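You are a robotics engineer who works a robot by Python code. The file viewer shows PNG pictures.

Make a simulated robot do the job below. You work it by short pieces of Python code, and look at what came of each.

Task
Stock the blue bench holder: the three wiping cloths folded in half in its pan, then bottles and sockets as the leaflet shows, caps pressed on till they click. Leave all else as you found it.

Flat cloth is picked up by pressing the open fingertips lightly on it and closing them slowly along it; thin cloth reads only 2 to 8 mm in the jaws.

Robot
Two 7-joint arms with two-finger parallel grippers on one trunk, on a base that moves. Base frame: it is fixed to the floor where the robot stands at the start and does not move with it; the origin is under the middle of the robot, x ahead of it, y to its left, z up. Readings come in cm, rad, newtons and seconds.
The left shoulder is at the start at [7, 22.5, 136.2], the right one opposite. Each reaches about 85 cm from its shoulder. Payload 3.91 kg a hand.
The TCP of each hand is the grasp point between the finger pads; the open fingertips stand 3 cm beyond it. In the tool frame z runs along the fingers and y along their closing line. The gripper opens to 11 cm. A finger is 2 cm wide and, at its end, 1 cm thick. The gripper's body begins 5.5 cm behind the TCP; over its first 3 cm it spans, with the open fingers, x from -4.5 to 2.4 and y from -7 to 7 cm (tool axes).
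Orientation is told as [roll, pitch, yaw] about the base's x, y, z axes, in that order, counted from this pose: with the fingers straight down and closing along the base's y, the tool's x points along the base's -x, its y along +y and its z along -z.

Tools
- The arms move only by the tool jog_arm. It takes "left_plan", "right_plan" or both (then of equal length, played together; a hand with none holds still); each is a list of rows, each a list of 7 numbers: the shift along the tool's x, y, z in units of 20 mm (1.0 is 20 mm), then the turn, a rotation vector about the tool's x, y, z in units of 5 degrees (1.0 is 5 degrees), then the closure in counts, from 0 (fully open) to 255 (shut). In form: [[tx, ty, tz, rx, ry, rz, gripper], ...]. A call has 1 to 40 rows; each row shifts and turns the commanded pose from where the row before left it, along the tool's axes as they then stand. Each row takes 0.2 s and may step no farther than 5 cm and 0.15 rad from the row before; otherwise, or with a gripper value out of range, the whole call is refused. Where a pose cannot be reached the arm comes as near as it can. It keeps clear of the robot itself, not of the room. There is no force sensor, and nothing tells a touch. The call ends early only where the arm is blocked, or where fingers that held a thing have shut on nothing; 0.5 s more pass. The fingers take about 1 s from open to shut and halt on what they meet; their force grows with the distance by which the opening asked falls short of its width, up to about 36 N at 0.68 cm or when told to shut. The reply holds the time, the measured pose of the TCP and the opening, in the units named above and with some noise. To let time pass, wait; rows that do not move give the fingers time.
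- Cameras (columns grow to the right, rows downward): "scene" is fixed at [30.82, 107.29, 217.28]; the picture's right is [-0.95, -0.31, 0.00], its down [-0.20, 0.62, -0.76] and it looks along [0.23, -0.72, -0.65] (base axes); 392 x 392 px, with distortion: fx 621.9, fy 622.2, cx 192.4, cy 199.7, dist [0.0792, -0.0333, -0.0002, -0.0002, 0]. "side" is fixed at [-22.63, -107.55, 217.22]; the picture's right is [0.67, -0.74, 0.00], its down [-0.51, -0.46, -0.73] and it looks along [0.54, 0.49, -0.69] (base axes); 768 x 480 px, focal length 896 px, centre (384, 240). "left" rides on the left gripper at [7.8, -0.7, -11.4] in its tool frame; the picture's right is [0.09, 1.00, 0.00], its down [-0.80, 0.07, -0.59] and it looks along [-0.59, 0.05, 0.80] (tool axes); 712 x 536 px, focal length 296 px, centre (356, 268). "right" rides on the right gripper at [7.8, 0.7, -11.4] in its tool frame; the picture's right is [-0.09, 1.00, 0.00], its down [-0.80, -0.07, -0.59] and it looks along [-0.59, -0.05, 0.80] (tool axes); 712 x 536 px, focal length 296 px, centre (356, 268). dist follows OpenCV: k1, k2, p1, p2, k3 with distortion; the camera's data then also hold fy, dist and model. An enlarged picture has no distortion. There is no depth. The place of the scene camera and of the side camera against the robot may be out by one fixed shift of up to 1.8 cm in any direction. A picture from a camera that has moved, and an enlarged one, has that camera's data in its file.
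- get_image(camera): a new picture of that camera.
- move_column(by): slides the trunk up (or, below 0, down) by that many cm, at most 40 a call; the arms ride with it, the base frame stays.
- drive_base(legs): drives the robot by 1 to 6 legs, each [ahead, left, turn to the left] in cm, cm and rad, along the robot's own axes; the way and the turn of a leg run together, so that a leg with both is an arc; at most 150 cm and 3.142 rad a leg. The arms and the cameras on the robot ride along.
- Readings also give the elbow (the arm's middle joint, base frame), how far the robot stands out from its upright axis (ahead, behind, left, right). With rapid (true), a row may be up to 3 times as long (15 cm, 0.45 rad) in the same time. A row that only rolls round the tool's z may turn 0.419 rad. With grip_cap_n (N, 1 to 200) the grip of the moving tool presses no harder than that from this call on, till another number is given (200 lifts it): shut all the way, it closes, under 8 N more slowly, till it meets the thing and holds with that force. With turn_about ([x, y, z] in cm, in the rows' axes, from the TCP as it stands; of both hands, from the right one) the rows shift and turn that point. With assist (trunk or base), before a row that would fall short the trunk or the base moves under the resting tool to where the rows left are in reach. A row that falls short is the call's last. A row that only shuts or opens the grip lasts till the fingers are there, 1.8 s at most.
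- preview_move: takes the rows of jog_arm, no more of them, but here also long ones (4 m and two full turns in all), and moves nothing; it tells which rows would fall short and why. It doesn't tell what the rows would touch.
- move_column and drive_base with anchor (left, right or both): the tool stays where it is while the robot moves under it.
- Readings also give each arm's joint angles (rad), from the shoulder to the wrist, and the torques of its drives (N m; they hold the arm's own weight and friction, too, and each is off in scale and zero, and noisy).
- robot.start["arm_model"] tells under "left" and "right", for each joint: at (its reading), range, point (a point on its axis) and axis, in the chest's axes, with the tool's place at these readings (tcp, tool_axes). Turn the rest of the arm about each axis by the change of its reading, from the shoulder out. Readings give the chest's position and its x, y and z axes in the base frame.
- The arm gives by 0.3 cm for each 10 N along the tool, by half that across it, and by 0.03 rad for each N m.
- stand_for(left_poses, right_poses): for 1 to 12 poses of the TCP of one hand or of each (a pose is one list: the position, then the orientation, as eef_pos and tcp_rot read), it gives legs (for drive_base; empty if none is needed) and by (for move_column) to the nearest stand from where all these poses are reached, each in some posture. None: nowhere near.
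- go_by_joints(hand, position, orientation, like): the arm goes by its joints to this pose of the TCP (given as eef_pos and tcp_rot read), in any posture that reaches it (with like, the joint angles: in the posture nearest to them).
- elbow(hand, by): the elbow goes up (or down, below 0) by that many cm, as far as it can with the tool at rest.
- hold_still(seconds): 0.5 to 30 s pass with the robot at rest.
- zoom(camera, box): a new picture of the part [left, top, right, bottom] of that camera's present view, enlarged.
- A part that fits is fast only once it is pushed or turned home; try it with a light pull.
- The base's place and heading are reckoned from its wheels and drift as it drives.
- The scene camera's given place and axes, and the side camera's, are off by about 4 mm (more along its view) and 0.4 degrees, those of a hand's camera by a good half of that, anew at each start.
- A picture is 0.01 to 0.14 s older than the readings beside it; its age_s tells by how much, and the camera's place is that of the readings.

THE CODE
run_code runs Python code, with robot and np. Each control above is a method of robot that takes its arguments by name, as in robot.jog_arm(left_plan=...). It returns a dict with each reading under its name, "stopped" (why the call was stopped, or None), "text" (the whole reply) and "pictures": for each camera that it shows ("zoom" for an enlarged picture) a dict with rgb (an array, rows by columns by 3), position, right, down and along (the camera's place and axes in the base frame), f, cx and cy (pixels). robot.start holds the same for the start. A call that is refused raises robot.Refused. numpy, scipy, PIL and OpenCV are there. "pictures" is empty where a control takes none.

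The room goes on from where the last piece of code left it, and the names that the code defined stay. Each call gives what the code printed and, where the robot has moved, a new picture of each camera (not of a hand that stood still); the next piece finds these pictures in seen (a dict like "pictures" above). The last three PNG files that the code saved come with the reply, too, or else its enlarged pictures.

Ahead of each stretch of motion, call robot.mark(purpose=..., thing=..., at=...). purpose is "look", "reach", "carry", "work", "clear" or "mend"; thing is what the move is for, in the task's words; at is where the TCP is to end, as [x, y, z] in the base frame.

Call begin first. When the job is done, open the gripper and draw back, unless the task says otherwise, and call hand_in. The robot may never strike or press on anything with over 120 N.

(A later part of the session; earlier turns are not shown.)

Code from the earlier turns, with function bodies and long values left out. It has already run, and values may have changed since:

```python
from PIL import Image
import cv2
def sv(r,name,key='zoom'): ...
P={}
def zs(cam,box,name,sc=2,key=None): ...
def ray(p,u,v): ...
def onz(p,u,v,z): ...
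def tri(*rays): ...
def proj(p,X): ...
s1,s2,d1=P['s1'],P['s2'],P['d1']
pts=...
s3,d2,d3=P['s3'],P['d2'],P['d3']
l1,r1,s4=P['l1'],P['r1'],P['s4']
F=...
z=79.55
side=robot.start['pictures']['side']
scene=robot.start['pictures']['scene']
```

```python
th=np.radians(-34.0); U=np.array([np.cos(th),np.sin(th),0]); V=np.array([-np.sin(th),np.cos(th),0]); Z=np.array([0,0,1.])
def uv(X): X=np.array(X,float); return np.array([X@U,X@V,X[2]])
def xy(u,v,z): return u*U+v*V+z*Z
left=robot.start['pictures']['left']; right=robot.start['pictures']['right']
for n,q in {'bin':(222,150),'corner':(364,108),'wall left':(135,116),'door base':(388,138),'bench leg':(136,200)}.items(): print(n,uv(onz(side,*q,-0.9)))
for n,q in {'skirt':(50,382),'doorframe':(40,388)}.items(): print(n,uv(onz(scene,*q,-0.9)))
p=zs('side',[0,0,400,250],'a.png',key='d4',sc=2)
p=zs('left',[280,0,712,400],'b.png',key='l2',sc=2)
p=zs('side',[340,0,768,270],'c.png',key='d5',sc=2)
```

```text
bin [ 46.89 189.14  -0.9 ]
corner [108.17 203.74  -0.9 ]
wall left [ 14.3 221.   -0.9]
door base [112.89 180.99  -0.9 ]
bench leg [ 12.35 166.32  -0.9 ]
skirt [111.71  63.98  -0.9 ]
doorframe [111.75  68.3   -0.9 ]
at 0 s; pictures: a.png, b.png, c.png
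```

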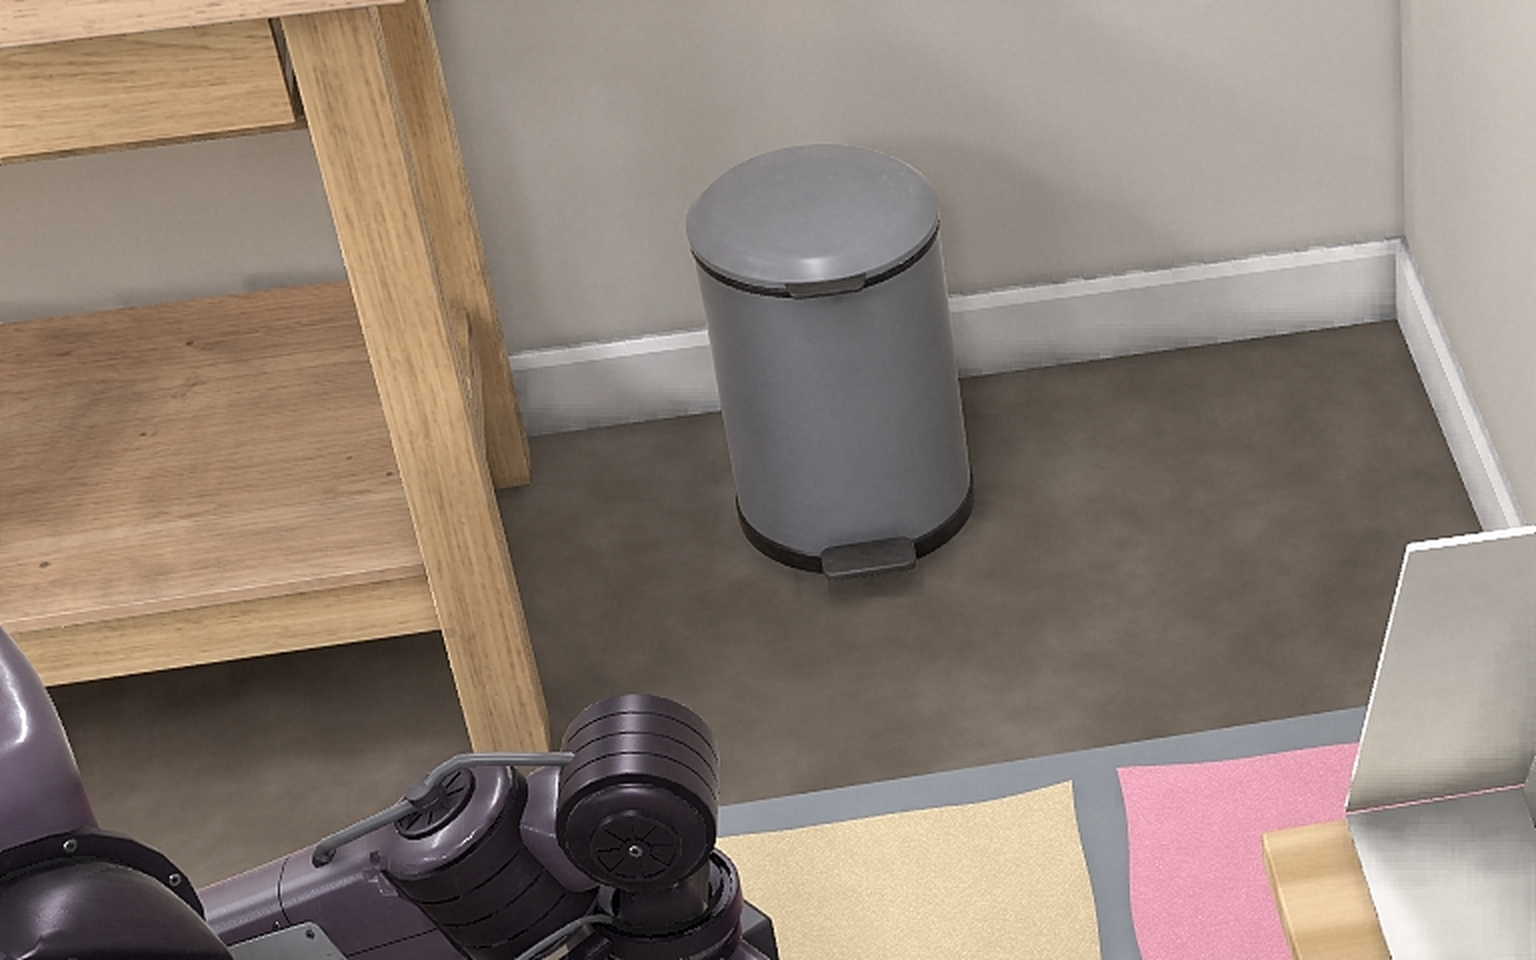

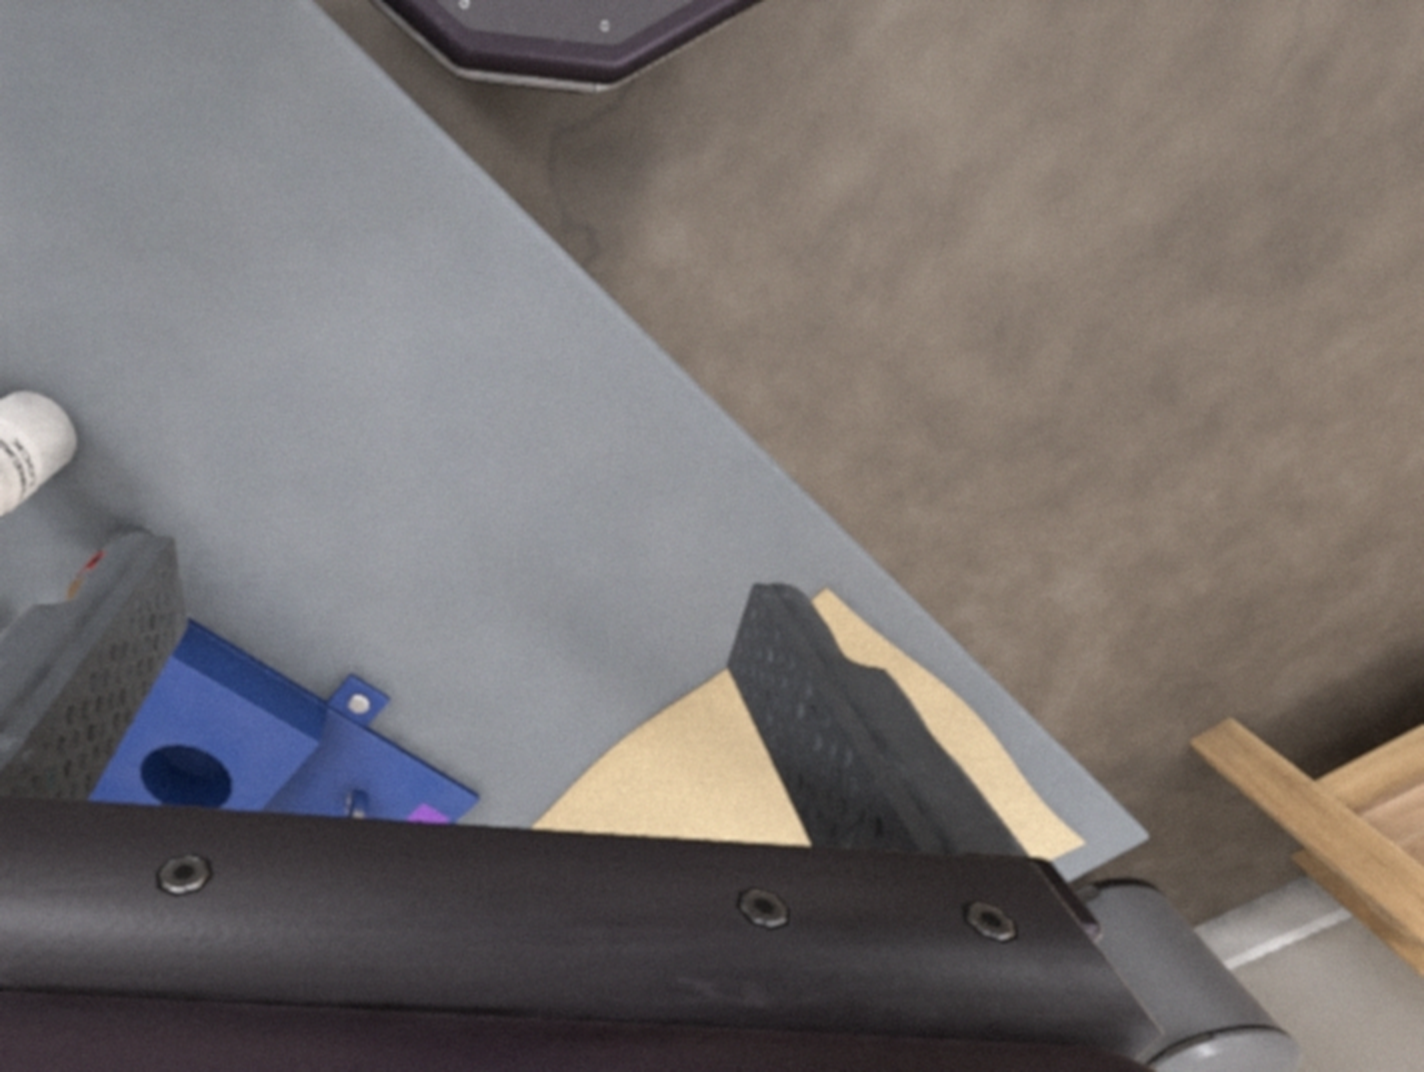

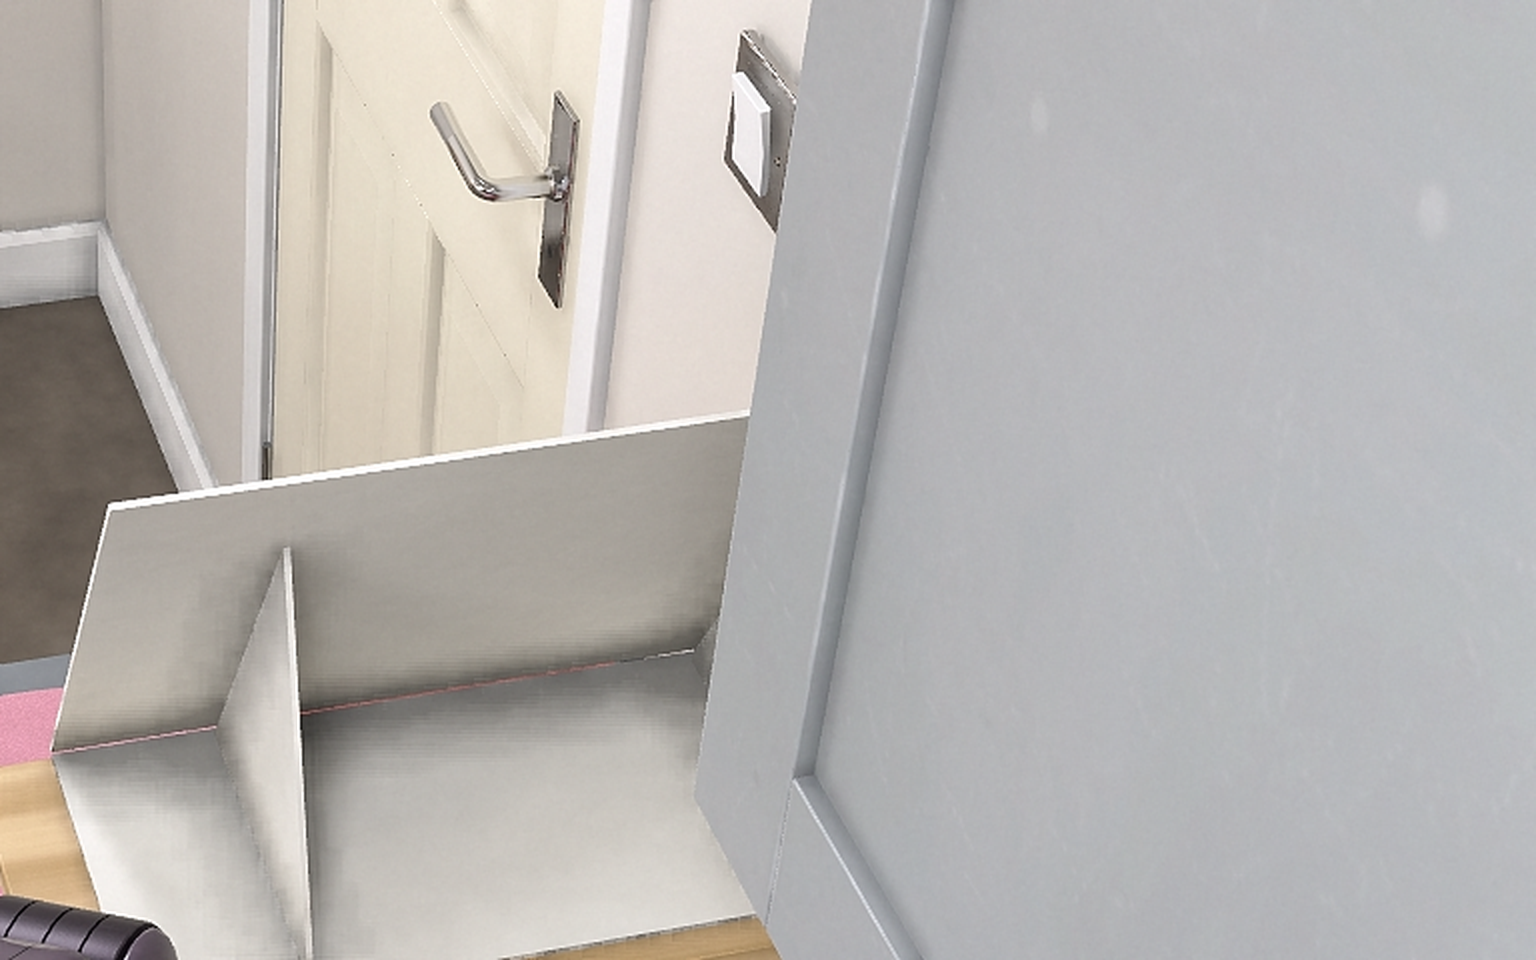

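```python
d5=P['d5']; l2=P['l2']
print('switch',uv(tri(ray(scene,46,94),ray(d5,750,135))[0]))
def onu(p,a,b,u):
    o,d=ray(p,a,b); return o+d*(u-o@U)/(d@U)
print('switch on wall',uv(onu(scene,46,94,114)),uv(onu(d5,750,135,114)))
print('handle plate',uv(onu(d5,560,183,114)),'lever',uv(onu(d5,485,190,108.5)),uv(onu(d5,438,108,108.5)))
for zz in (5,15,25): print('base',zz,onz(l2,462,76,zz),onz(l2,612,90,zz),onz(l2,765,0,zz),onz(l2,372,0,zz))
print('table corner',uv(onz(l2,1148,835,80.4)),uv(onz(l2,310,0,80.4)),'cloth',uv(onz(l2,828,589,80.5)),uv(onz(l2,1085,843,80.5)))
print('bench leg',uv(onz(l2,1192,742,0)),uv(onz(l2,1228,718,0)))
print('shelf',uv(tri(ray(s4,513,519),ray(d2,1114,281))[0]), uv(onz(s4,47,165,112.2)),uv(onz(s4,758,392,112.2)))
o,d=ray(s4,513,534); X=o+d*(14.6-o@V)/(d@V); print('shelf under',uv(X))
print('post',uv(onz(s2,515,221,79.55)),uv(onz(s2,485,205,79.55)),uv(onz(s2,538,208,79.55)))
for k,(a,b) in pts.items(): print(k,uv(tri(ray(s1,*a),ray(d1,*b))[0]))
r=robot.stand_for(left_poses=[list(xy(105,46,83))+[0,0,-0.6]],right_poses=[list(xy(90,46,83))+[0,0,2.54]]); print(r)
```

```text
switch [111.43  44.57 123.78]
switch on wall [114.    43.68 122.62] [114.    50.37 119.69]
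handle plate [114.    79.36  99.28] lever [108.5   79.33  99.55] [108.5   90.26  99.79]
base 5 [24.66 -6.84  5.  ] [24.39  9.19  5.  ] [15.96 23.25  5.  ] [ 19.5  -16.42   5.  ]
base 15 [25.11 -6.72 15.  ] [24.87  7.83 15.  ] [17.22 20.58 15.  ] [ 20.43 -15.41  15.  ]
base 25 [25.56 -6.6  25.  ] [25.35  6.46 25.  ] [18.47 17.91 25.  ] [ 21.36 -14.4   25.  ]
table corner [28.16 62.24 80.4 ] [28.1   6.06 80.4 ] cloth [30.22 34.95 80.5 ] [30.73 59.94 80.5 ]
bench leg [ 13.91 169.01   0.  ] [  7.54 168.29   0.  ]
shelf [ 60.26  14.67 112.17] [110.76  14.09 112.2 ] [ 60.63  -6.11 112.2 ]
shelf under [ 60.5   14.6  111.03]
post [62.71 -4.58 79.55] [64.44 -4.21 79.55] [62.68 -6.12 79.55]
green [91.53  0.16 84.6 ]
yellow [106.55   0.14  84.67]
orange [107.17   7.63  84.66]
redtip [99.28  0.4  88.82]
wcap [100.54   7.04  82.11]
pan corner [79.92 12.08 83.41]
{'stopped': None, 'text': 'legs: [[97.5, 15.0, 0.0], [0.0, 0.0, -1.571]]\nby: 0.0', 'legs': [[97.5, 15.0, 0.0], [0.0, 0.0, -1.571]], 'by': 0.0, 'pictures': {}}
at 0 s; pictures: scene, side
```

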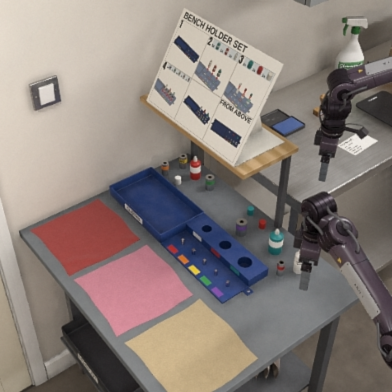

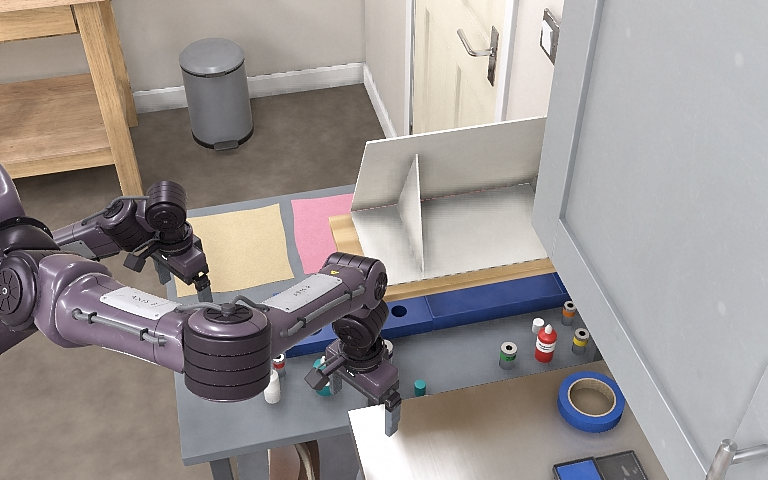

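```python
from scipy.spatial.transform import Rotation as Rot, Slerp
from scipy.optimize import least_squares
AM=robot.start['arm_model']
R0=np.diag([-1.,1,-1])
def rpy2R(r): return Rot.from_euler('xyz',r).as_matrix()@R0
def R2rpy(R): return Rot.from_matrix(R@R0.T).as_euler('xyz')
def rv(a): return Rot.from_rotvec(a).as_matrix()
def rodr(a,t):
    K=np.array([[0,-a[2],a[1]],[a[2],0,-a[0]],[-a[1],a[0],0]]); return np.eye(3)+np.sin(t)*K+(1-np.cos(t))*K@K
MD={}
for h in AM:
    m=AM[h]; ax=np.array(m['axis']); ax/=np.linalg.norm(ax,axis=1)[:,None]
    MD[h]=dict(at=np.array(m['at']),pt=np.array(m['point']),ax=ax,tcp=np.array(m['tcp']),R=Rot.from_matrix(np.array(m['tool_axes']).T).as_matrix(),rg=np.array(m['range']))
def fk(h,q):
    m=MD[h]; R=np.eye(3); t=np.zeros(3); pts=[]; axs=[]
    for i in range(7):
        pts.append(R@m['pt'][i]+t); axs.append(R@m['ax'][i])
        Ri=rodr(m['ax'][i],q[i]-m['at'][i]); t=t+R@(m['pt'][i]-Ri@m['pt'][i]); R=R@Ri
    return R@m['tcp']+t,R@m['R'],np.array(pts),np.array(axs)
for h in MD:
    p_,R_,pt_,ax_=fk(h,np.zeros(7)); print(h,p_,R_,pt_,ax_,sep='\n')
p=zs('scene',[300,50,392,190],'a.png',key='g1',sc=3)
p=zs('side',[290,290,420,445],'b.png',key='g2',sc=2)
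g1=P['g1']; T=np.array(robot.start['right_eef_pos'])
im=g1['big'].copy()
for zz in range(-3,33,3):
    for xx in (-6,-3,0,3,6,9,12):
        q=proj(g1,T+np.array([-xx,0,zz])+np.array([-.35,-.5,0])*0+np.array([0,0,-0.0])); cv2.circle(im,tuple(int(a) for a in q),3,(0,255,0) if xx==0 else (255,255,0),-1)
Image.fromarray(im).save('a.png')
```

```text
left
[  6.84  22.63 -85.01]
[[-1.  0.  0.]
 [ 0.  1. -0.]
 [-0. -0. -1.]]
[[  6.6   15.83   0.  ]
 [  6.6   22.83  -0.02]
 [  6.62  22.8   -9.02]
 [  8.69  22.76 -30.01]
 [  6.77  22.69 -58.52]
 [  6.79  22.67 -66.01]
 [  6.8   22.66 -71.51]]
[[ 0. -1.  0.]
 [ 1. -0.  0.]
 [-0.  0.  1.]
 [ 0. -1.  0.]
 [ 1. -0.  0.]
 [-0. -1.  0.]
 [-0.  0.  1.]]
right
[  6.85 -22.38 -84.92]
[[-1. -0.  0.]
 [-0.  1. -0.]
 [-0. -0. -1.]]
[[  6.6  -15.17   0.08]
 [  6.6  -22.17   0.09]
 [  6.63 -22.19  -8.91]
 [  8.69 -22.25 -29.91]
 [  6.77 -22.31 -58.42]
 [  6.79 -22.33 -65.92]
 [  6.81 -22.35 -71.42]]
[[ 0. -1.  0.]
 [-1. -0. -0.]
 [ 0. -0. -1.]
 [-0. -1.  0.]
 [-1.  0. -0.]
 [-0. -1.  0.]
 [ 0. -0. -1.]]
at 0 s; pictures: b.png, a.png
```

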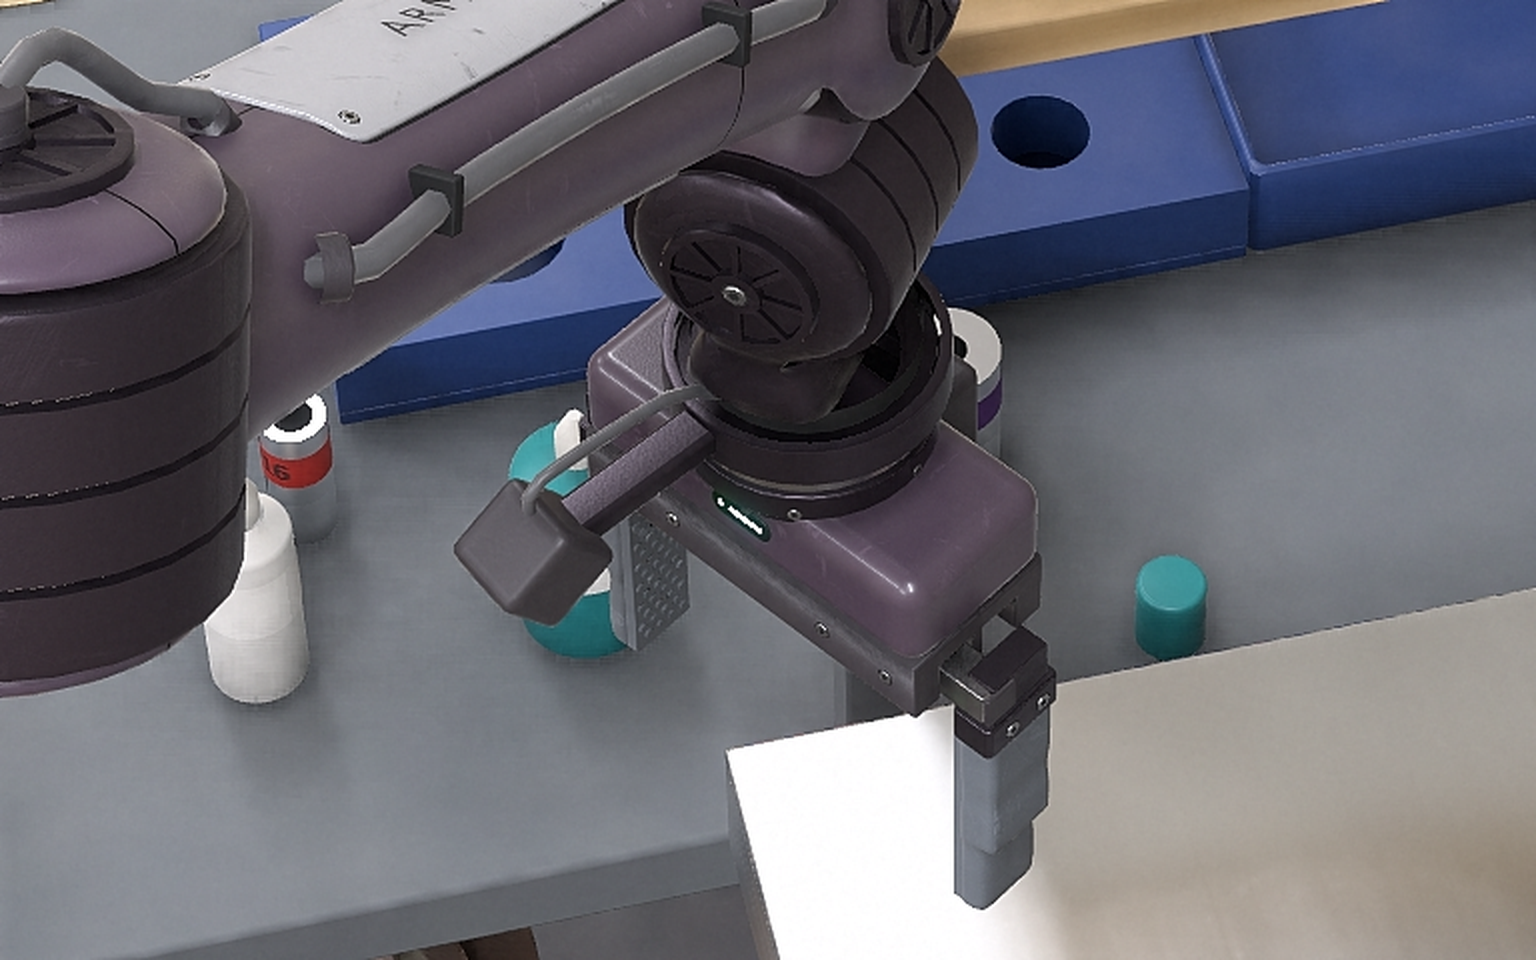

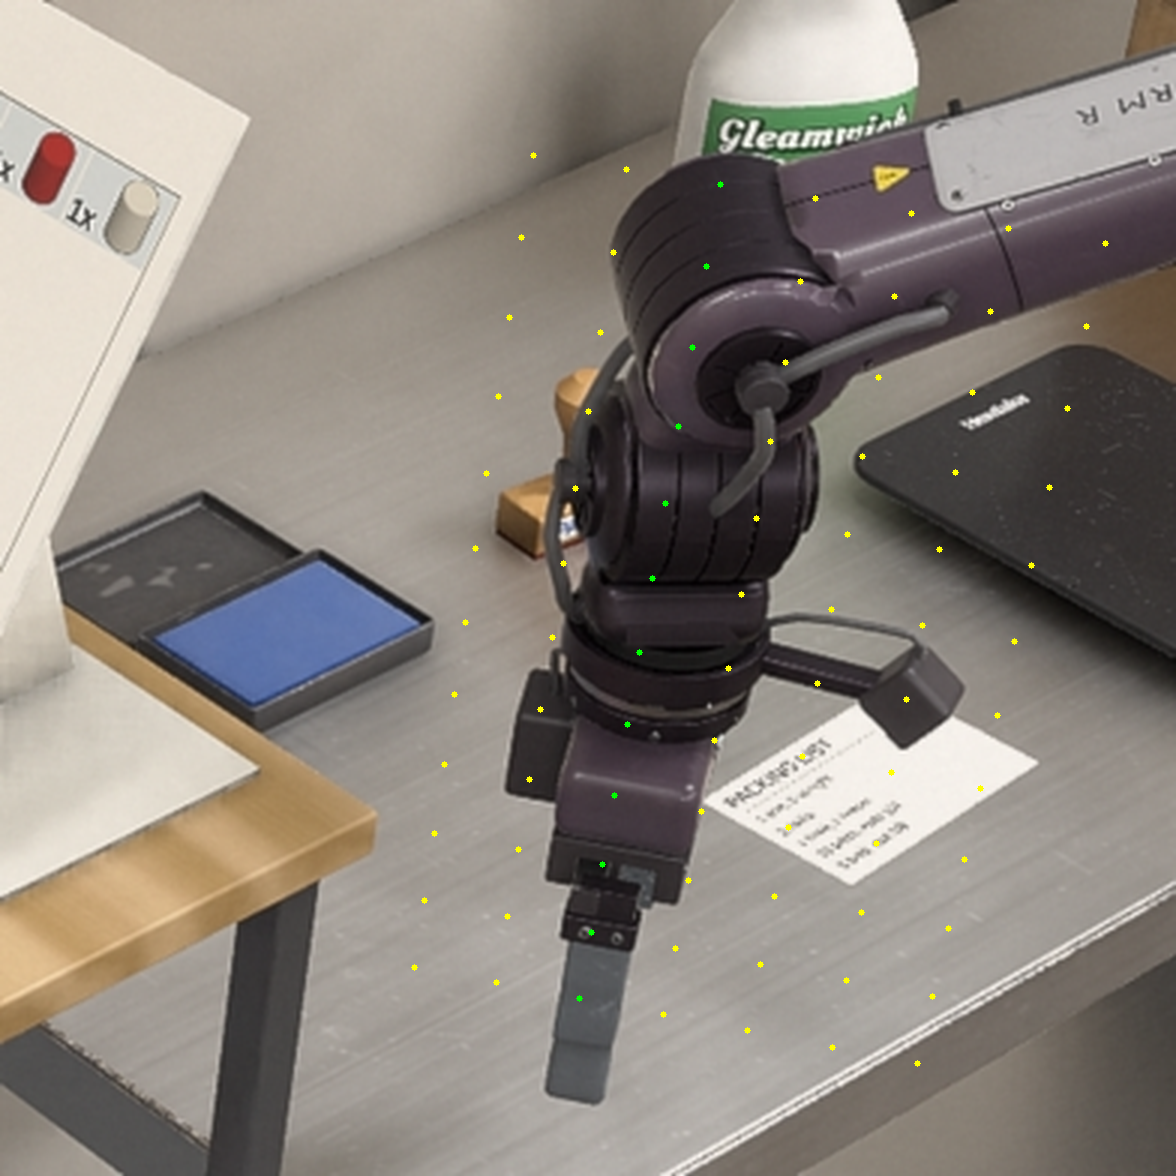

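```python
def Rz(a): return rodr(np.array([0,0,1.]),a)
def ik(h,p,R,q0,w=0.02,it=60):
    # p,R in chest frame
    m=MD[h]; q=np.array(q0,float); lo=m['rg'][:,0]+0.02; hi=m['rg'][:,1]-0.02; q=np.clip(q,lo,hi)
    for _ in range(it):
        P_,R_,pt,ax=fk(h,q)
        e=np.r_[p-P_,20*Rot.from_matrix(R@R_.T).as_rotvec()]
        if np.linalg.norm(e)<0.02: break
        J=np.r_[np.cross(ax,P_-pt).T,20*ax.T]
        free=np.ones(7,bool)
        for k in range(3):
            Jf=J*free; dq=Jf.T@np.linalg.solve(Jf@Jf.T+0.5*np.eye(6),e)
            bad=((q<=lo+1e-9)&(dq<0))|((q>=hi-1e-9)&(dq>0))
            if not bad.any(): break
            free&=~bad
        q=np.clip(q+dq*min(1,0.4/max(1e-9,np.abs(dq).max())),lo,hi)
    return q,np.linalg.norm(e)
def stand(u,v,a,z):
    # a: degrees from facing -v, + = toward wall
    return xy(u,v,z),Rz(th-np.pi/2+np.radians(a))
def tochest(st,p,R): c,C=st; return C.T@(p-c)-np.array([0.4,0,0]),C.T@R
def jw(h,st,q):
    c,C=st; P_,R_,pt,ax=fk(h,q); return np.array([uv(c+C@(x+[0.4,0,0])) for x in pt])
def margin(h,q): rg=MD[h]['rg']; return np.minimum(q-rg[:,0],rg[:,1]-q).min()
rng=np.random.default_rng(0)
def sols(h,st,p,R,n=25):
    pc,Rc=tochest(st,p,R); out=[]
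    for i in range(n):
        rg=MD[h]['rg']; q0=rg[:,0]+(rg[:,1]-rg[:,0])*rng.uniform(0.15,0.85,7)
        q,e=ik(h,pc,Rc,q0)
        if e<0.05: out.append(q)
    return out
def Rcloth(t): # fingers lean toward -v by t degrees; camera on the -u side
    t=np.radians(t); z=-np.cos(t)*Z-np.sin(t)*V; x=-U; return np.c_[x,np.cross(z,x),z]
def Rpick(t,a): # fingers point toward -v (turned by a toward the wall), camera on top
    t=np.radians(t);a=np.radians(a); f=-np.cos(a)*V+np.sin(a)*U
    z=-np.cos(t)*Z+np.sin(t)*f; x=np.sin(t)*Z+np.cos(t)*f; return np.c_[x,np.cross(z,x),z]
def show(h,st,p,R,name,n=25,k=3):
    S=sols(h,st,p,R,n); S.sort(key=lambda q:jw(h,st,q)[3][2])
    print(name,h,len(S))
    if S:
        best=max(S,key=lambda q:margin(h,q))
        for q in [S[0],best,S[-1]][:k]: print('   q',q,'m %.2f'%margin(h,q),'elb',jw(h,st,q)[3].round(0),'wr',jw(h,st,q)[4].round(0))
st=stand(77,91,5,120)
for nm,(u,v,z,t) in {'red':(98.2,46,83.4,0),'pink':(71,46,83.4,0),'panback':(95.3,16,98,40),'panfront':(95.3,27,86,35)}.items():
    show('left',st,xy(u+8.5,v,z),Rcloth(t),nm); show('right',st,xy(u-8.5,v,z),Rcloth(t),nm)
```

```text
red left 13
   q [ 0.15  0.01  0.08  1.81 -0.02 -1.96  1.43] m 0.05 elb [101.  80.  91.] wr [106.  53. 100.]
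   q [ 0.15  0.01  0.08  1.81 -0.02 -1.96  1.43] m 0.05 elb [101.  80.  91.] wr [106.  53. 100.]
   q [-1.13  2.55  0.54  1.76 -0.76  0.23 -2.16] m 0.02 elb [118.  64. 129.] wr [106.  47. 110.]
red right 9
   q [ 0.57 -0.21 -0.99  1.26  1.13 -1.98 -1.62] m 0.03 elb [65. 66. 96.] wr [90. 53. 99.]
   q [ 1.47 -0.1  -1.8   1.19 -1.33 -0.01  1.38] m 0.14 elb [ 63.  53. 117.] wr [ 90.  46. 110.]
   q [ 1.47 -0.1  -1.8   1.19 -1.33 -0.01  1.38] m 0.14 elb [ 63.  53. 117.] wr [ 90.  46. 110.]
pink left 16
   q [ 0.25 -0.15 -0.55  1.63  0.   -1.92  2.05] m 0.08 elb [95. 77. 92.] wr [ 83.  52. 100.]
   q [ 1.56  0.12 -1.91  1.47 -1.24  0.03 -1.87] m 0.23 elb [105.  56. 119.] wr [ 79.  46. 110.]
   q [ 1.56  0.12 -1.91  1.47 -1.24  0.03 -1.87] m 0.23 elb [105.  56. 119.] wr [ 79.  46. 110.]
pink right 13
   q [ 0.02 -0.05 -0.06  1.94 -0.12 -1.97 -1.32] m 0.03 elb [57. 79. 90.] wr [61. 53. 99.]
   q [ 1.85  0.63 -2.3   1.88 -0.97  0.06  1.26] m 0.26 elb [ 41.  56. 126.] wr [ 63.  46. 110.]
   q [ 1.85  0.63 -2.3   1.88 -0.97  0.06  1.26] m 0.26 elb [ 41.  56. 126.] wr [ 63.  46. 110.]
panback left 22
   q [ 0.83 -0.04  0.02  1.1  -0.04 -1.24  1.53] m 0.36 elb [101.  62. 101.] wr [104.  35. 110.]
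   q [ 0.95  0.21 -0.25  1.   -0.73 -1.09  2.37] m 0.61 elb [108.  61. 104.] wr [109.  34. 112.]
   q [ 1.94 -0.32  2.53  1.05  0.53  0.12 -1.05] m 0.03 elb [ 94.  58. 129.] wr [104.  34. 118.]
panback right 15
   q [ 1.04 -0.38 -0.4   0.67  0.56 -1.11 -1.49] m 0.02 elb [ 70.  58. 108.] wr [ 86.  35. 111.]
   q [ 1.26 -0.14 -0.86  0.63 -0.65 -1.06 -0.12] m 0.27 elb [ 64.  54. 112.] wr [ 80.  31. 115.]
   q [ 1.67 -0.33 -2.25  0.43 -0.92  0.1   1.07] m 0.07 elb [ 69.  55. 122.] wr [ 87.  34. 118.]
panfront left 19
   q [ 0.39 -0.01  0.02  1.48 -0.14 -1.26  1.61] m 0.39 elb [101.  73.  93.] wr [104.  45.  99.]
   q [ 0.44  0.17 -0.08  1.44 -0.57 -1.19  2.14] m 0.57 elb [106.  72.  94.] wr [108.  44. 100.]
   q [ 1.66  0.64 -2.13  1.43 -0.62 -0.26 -2.45] m 0.43 elb [119.  62. 121.] wr [105.  41. 108.]
panfront right 14
   q [ 0.63 -0.19 -0.73  1.12  0.56 -1.26 -1.29] m 0.21 elb [64. 64. 97.] wr [ 85.  45. 100.]
   q [ 1.05  0.04 -1.14  1.03 -0.91 -1.06  0.43] m 0.44 elb [ 59.  56. 106.] wr [ 81.  38. 106.]
   q [ 1.2   0.03 -1.36  0.99 -1.01 -0.88  0.68] m 0.43 elb [ 59.  54. 110.] wr [ 82.  38. 108.]
at 0 s; pictures: none, as the robot has not moved
```

```python
def best(h,st,p,R,q0,it=25):
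    # local IK with null-space push away from limits
    pc,Rc=tochest(st,p,R); q,e=ik(h,pc,Rc,q0)
    if e>0.05: return q,-e
    rg=MD[h]['rg']
    for _ in range(it):
        P_,R_,pt,ax=fk(h,q); J=np.r_[np.cross(ax,P_-pt).T,20*ax.T]; n=np.linalg.svd(J)[2][-1]
        g=np.exp(-(q-rg[:,0])/0.12)-np.exp(-(rg[:,1]-q)/0.12); s=g@n
        if abs(s)<0.01: break
        q2,e=ik(h,pc,Rc,q+n*np.clip(s*0.2,-0.06,0.06))
        if e>0.05: break
        q=q2
    return q,margin(h,q)
qL=[0.3,0,0,1.5,0,-1.8,1.5]; qR=[0.3,0,0,1.5,0,-1.8,-1.5]
for (u0,v0,a) in [(75,90.5,0),(75,90.5,8),(78,90.5,0)]:
  for z in (124,128,132):
    st=stand(u0,v0,a,z); o=[]
    for nm,(u,v,zz,t) in {'red':(98.2,46,83.4,0),'redup':(95.5,42,100,15),'pink':(71,46,83.4,0),'pinkup':(75,44,100,15),'panback':(95.3,17,97,40),'panfront':(95.3,27,86,35)}.items():
        l,ml=best('left',st,xy(u+8.5,v,zz),Rcloth(t),qL); r_,mr=best('right',st,xy(u-8.5,v,zz),Rcloth(t),qR)
        o.append('%s %.2f(e%.0f) %.2f'%(nm,ml,jw('left',st,l)[3][0],mr))
    print(u0,a,z,' | '.join(o))
```

```text
75 0 124 red 0.15(e99) 0.04 | redup -1.76(e100) 0.05 | pink 0.16(e96) 0.15 | pinkup -1.84(e99) -2.07 | panback 0.40(e98) 0.03 | panfront 0.37(e97) 0.17
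75 0 128 red 0.26(e98) 0.04 | redup 0.06(e98) 0.14 | pink 0.27(e96) 0.26 | pinkup 0.05(e99) 0.05 | panback 0.40(e98) -0.70 | panfront 0.38(e98) 0.15
75 0 132 red 0.37(e98) 0.04 | redup 0.18(e97) 0.18 | pink 0.35(e95) 0.37 | pinkup 0.16(e99) 0.16 | panback 0.41(e98) -3.92 | panfront 0.40(e98) 0.10
75 8 124 red 0.16(e100) 0.16 | redup -1.01(e97) -0.47 | pink 0.19(e95) 0.15 | pinkup -1.29(e99) -2.37 | panback 0.34(e100) 0.23 | panfront 0.35(e99) 0.32
75 8 128 red 0.27(e100) 0.15 | redup 0.09(e99) 0.09 | pink 0.28(e95) 0.26 | pinkup 0.08(e98) 0.03 | panback 0.35(e100) 0.22 | panfront 0.36(e99) 0.30
75 8 132 red 0.38(e100) 0.15 | redup 0.20(e99) 0.19 | pink 0.27(e95) 0.37 | pinkup 0.18(e99) 0.15 | panback 0.36(e100) 0.19 | panfront 0.37(e100) 0.26
78 0 124 red 0.15(e101) 0.11 | redup -1.74(e104) 0.02 | pink 0.17(e98) 0.15 | pinkup -1.84(e101) -2.02 | panback 0.40(e101) 0.12 | panfront 0.39(e101) 0.24
78 0 128 red 0.26(e101) 0.11 | redup 0.06(e101) 0.12 | pink 0.28(e98) 0.26 | pinkup 0.05(e101) 0.05 | panback 0.40(e101) 0.10 | panfront 0.39(e101) 0.22
78 0 132 red 0.37(e101) 0.11 | redup 0.18(e101) 0.21 | pink 0.32(e97) 0.37 | pinkup 0.16(e102) 0.17 | panback 0.41(e101) 0.05 | panfront 0.40(e101) 0.18
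at 0 s; pictures: none, as the robot has not moved
```

```python
print('steel corner',uv(tri(ray(d3,1032,665),ray(r1,153,497))[0]))
for uu in (108,111): print('low shelf',uv(onu(s3,247,867,uu)))
for q in [(0,200),(0,479),(100,479),(170,479)]: print('side floor',q,uv(onz(side,*q,0)))
for q in [(711,0),(711,200),(500,0)]: print('left floor',q,uv(onz(left,*q,0)))
def leg_to(a,b):
    # a,b = (x,y,heading): constant-twist leg
    d=Rz(-a[2])[:2,:2]@(np.array(b[:2])-a[:2]); t=b[2]-a[2]
    if abs(t)>1e-6:
        A=np.array([[np.sin(t),-(1-np.cos(t))],[1-np.cos(t),np.sin(t)]])/t; d=np.linalg.solve(A,d)
    return [float(d[0]),float(d[1]),float(t)]
def sim_legs(a,legs,n=10):
    a=np.array(a,float); out=[a.copy()]
    for l in legs:
        for i in range(n):
            d=Rz(a[2]+l[2]/n/2)[:2,:2]@np.array(l[:2])/n; a=a+np.r_[d,l[2]/n]; out.append(a.copy())
    return out
def bp(u,v,hd): return np.r_[xy(u,v,0)[:2],th+np.radians(hd)]
a0=np.array(robot.start['robot x, y, heading'])
W=[a0,bp(-2.5,22,8),bp(-3,62,0),bp(28,93,-90),bp(47,92,-90)]
legs=[leg_to(W[i],W[i+1]) for i in range(4)]; print(np.array(legs))
for a in sim_legs(a0,legs,6):
    f=lambda x,y: uv(np.r_[a[:2],0]+Rz(a[2])@np.array([x,y,0]))[:2].round(0)
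    print(f(0,0),'hd %.0f'%np.degrees(a[2]-th),'box',f(44.2,-44.7),'Rf',f(39.6,-40),f(39.6,-54),'Lh',f(37,-5),'Relb',f(13,-58))
```

```text
steel corner [58.5  -6.95 84.8 ]
low shelf [108.    57.38  26.03]
low shelf [111.    56.36  22.  ]
side floor (0, 200) [-36.56 177.32   0.  ]
side floor (0, 479) [-29.12  54.2    0.  ]
side floor (100, 479) [-2.36 47.59  0.  ]
side floor (170, 479) [16.37 42.96 -0.  ]
left floor (711, 0) [-44.98  83.06   0.  ]
left floor (711, 200) [-25.24 154.55   0.  ]
left floor (500, 0) [-7.13 36.5   0.  ]
[[ 5.67 21.88 -0.46]
 [ 2.29 39.97 -0.14]
 [ 0.   48.69 -1.57]
 [ 1.   19.    0.  ]]
[ 0. -0.] hd 34 box [ 62. -12.] Rf [ 55. -11.] [ 63. -23.] Lh [33. 16.] Relb [ 43. -41.]
[-1.  3.] hd 30 box [ 59. -13.] Rf [ 53. -12.] [ 60. -24.] Lh [34. 17.] Relb [ 39. -41.]
[-2.  7.] hd 25 box [ 57. -14.] Rf [ 51. -12.] [ 57. -25.] Lh [34. 18.] Relb [ 35. -40.]
[-2. 11.] hd 21 box [ 55. -15.] Rf [ 49. -12.] [ 54. -25.] Lh [34. 19.] Relb [ 30. -39.]
[-3. 14.] hd 17 box [ 52. -16.] Rf [ 47. -12.] [ 51. -26.] Lh [34. 20.] Relb [ 26. -37.]
[-3. 18.] hd 12 box [ 50. -16.] Rf [ 44. -12.] [ 47. -26.] Lh [34. 21.] Relb [ 22. -36.]
[-3. 22.] hd 8 box [ 47. -16.] Rf [ 42. -12.] [ 44. -26.] Lh [35. 22.] Relb [ 18. -34.]
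[-3. 29.] hd 7 box [ 46. -11.] Rf [41. -6.] [ 43. -20.] Lh [34. 28.] Relb [ 17. -27.]
[-3. 35.] hd 5 box [45. -5.] Rf [40. -1.] [ 41. -15.] Lh [34. 34.] Relb [ 15. -21.]
[-3. 42.] hd 4 box [44.  0.] Rf [39.  5.] [40. -9.] Lh [34. 40.] Relb [ 14. -15.]
[-3. 49.] hd 3 box [43.  6.] Rf [38. 11.] [39. -3.] Lh [34. 45.] Relb [12. -9.]
[-3. 55.] hd 1 box [42. 12.] Rf [37. 16.] [38.  2.] Lh [34. 51.] Relb [11. -2.]
[-3. 62.] hd 0 box [41. 17.] Rf [37. 22.] [37.  8.] Lh [34. 57.] Relb [10.  4.]
[-2. 70.] hd -15 box [29. 15.] Rf [26. 21.] [22.  8.] Lh [33. 56.] Relb [-4. 11.]
[ 1. 78.] hd -30 box [17. 17.] Rf [15. 23.] [ 8. 11.] Lh [31. 55.] Relb [-17.  21.]
[ 6. 84.] hd -45 box [ 6. 21.] Rf [ 6. 28.] [-4. 18.] Lh [29. 54.] Relb [-26.  34.]
[13. 89.] hd -60 box [-4. 28.] Rf [-2. 35.] [-14.  28.] Lh [27. 54.] Relb [-31.  49.]
[20. 92.] hd -75 box [-12.  38.] Rf [-8. 43.] [-22.  40.] Lh [25. 55.] Relb [-33.  64.]
[28. 93.] hd -90 box [-17.  49.] Rf [-12.  53.] [-26.  53.] Lh [23. 56.] Relb [-30.  80.]
[31. 93.] hd -90 box [-13.  49.] Rf [-9. 53.] [-23.  53.] Lh [26. 56.] Relb [-27.  80.]
[34. 93.] hd -90 box [-10.  49.] Rf [-6. 53.] [-20.  53.] Lh [29. 56.] Relb [-24.  80.]
[38. 93.] hd -90 box [-7. 48.] Rf [-2. 53.] [-16.  53.] Lh [33. 56.] Relb [-20.  80.]
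[41. 92.] hd -90 box [-4. 48.] Rf [ 1. 53.] [-13.  53.] Lh [36. 55.] Relb [-17.  79.]
[44. 92.] hd -90 box [-1. 48.] Rf [ 4. 53.] [-10.  53.] Lh [39. 55.] Relb [-14.  79.]
[47. 92.] hd -90 box [ 2. 48.] Rf [ 7. 52.] [-7. 52.] Lh [42. 55.] Relb [-11.  79.]
at 0 s; pictures: none, as the robot has not moved
```

```python
import time
S=dict(robot.start)
def upd(r,pr=True):
    for k,v in r.items():
        if k not in('pictures','text'): S[k]=v
    if r.get('stopped'): print('STOPPED',r['stopped'])
    return r
def cur_stand(): return np.array(S['chest position'])-np.array(S['chest axes']).T@np.array([0.4,0,0]),np.array(S['chest axes']).T
def status():
    b=S['robot x, y, heading']; print('t',S['clock'],'base uv',uv([b[0],b[1],0])[:2],'hd %.1f'%np.degrees(b[2]-th),'chest z',S['chest position'][2])
    for h in('left','right'):
        print(h,'uv',uv(S[h+'_eef_pos']),'rpy',np.array(S[h+'_tcp_rot']).round(3).tolist(),'w',S[h+'_width'],'elb',uv(S[h+'_elbow']).round(0),'q',np.array(S[h+'_joint angles']))
robot.mark(purpose='reach',thing='yellow wiping cloth',at=xy(43,47,92).tolist())
r=upd(robot.drive_base(legs=legs)); print(r['text']); status()
```

```text
clock: 9.4
left_eef_pos: [66.77, 21.93, 101.4]
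left_tcp_rot: [0.0, 0.002, -2.15]
left_width: 11.0
left_joint angles: [0.145, -0.093, -0.761, 1.843, 0.079, -2.012, 0.693]
left_joint torques: [11.87, -7.05, -1.0, 10.41, 0.13, 0.05, 0.09]
left_elbow: [99.6, 29.8, 107.0]
right_eef_pos: [30.27, 43.01, 103.25]
right_tcp_rot: [0.002, 0.002, -2.15]
right_width: 11.0
right_joint angles: [-0.639, 1.833, 0.248, 1.775, -1.131, 0.124, 1.918]
right_joint torques: [6.26, 14.0, 7.21, -1.12, -0.05, 0.11, -0.05]
right_elbow: [40.8, 67.3, 141.7]
trunk travel left (down, up): [-85.7, 8.3]
robot x, y, heading: [91.03, 50.2, -2.151]
stands out: [44.0, 26.0, 28.0, 58.0]
chest position: [90.8, 50.23, 136.2]
chest axes: [[-0.5474, -0.8368, -0.0029], [0.8368, -0.5474, 0.0014], [-0.0027, -0.0017, 1.0]]
cut short: leg 3
t 9.4 base uv [47.4  92.52] hd -89.2 chest z 136.2
left uv [ 43.09  55.52 101.4 ] rpy [0.0, 0.002, -2.15] w 11.0 elb [ 66.  80. 107.] q [ 0.14 -0.09 -0.76  1.84  0.08 -2.01  0.69]
right uv [  1.04  52.58 103.25] rpy [0.002, 0.002, -2.15] w 11.0 elb [ -4.  79. 142.] q [-0.64  1.83  0.25  1.77 -1.13  0.12  1.92]
at 9 s; pictures: scene, right, left, side
```

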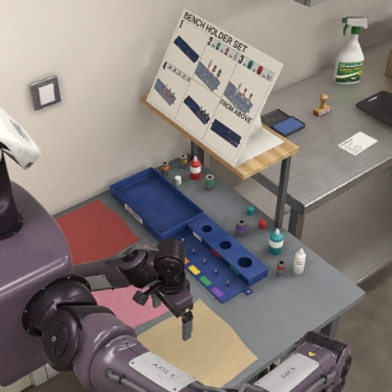

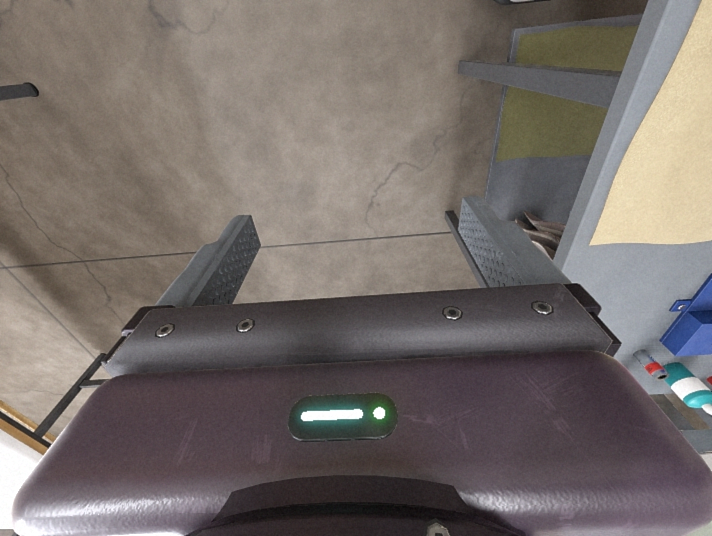

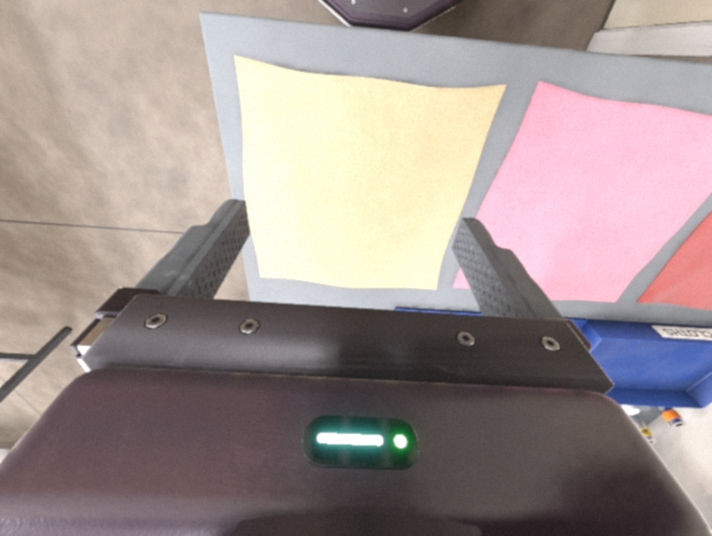

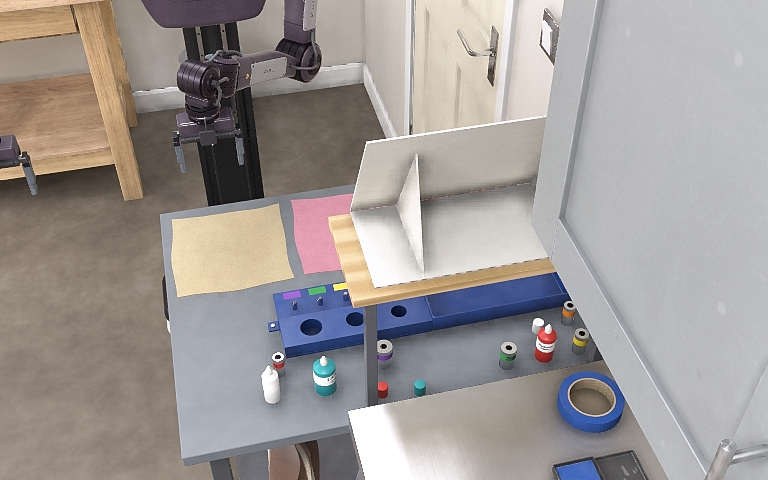

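```python
p=zs('left',[190,0,560,300],'a.png',key='l3',sc=2)
p=zs('right',[480,0,712,330],'b.png',key='r3',sc=2)
p=zs('side',[150,180,430,420],'c.png',key='d6',sc=2)
```

```text
at 9 s; pictures: a.png, b.png, c.png
```

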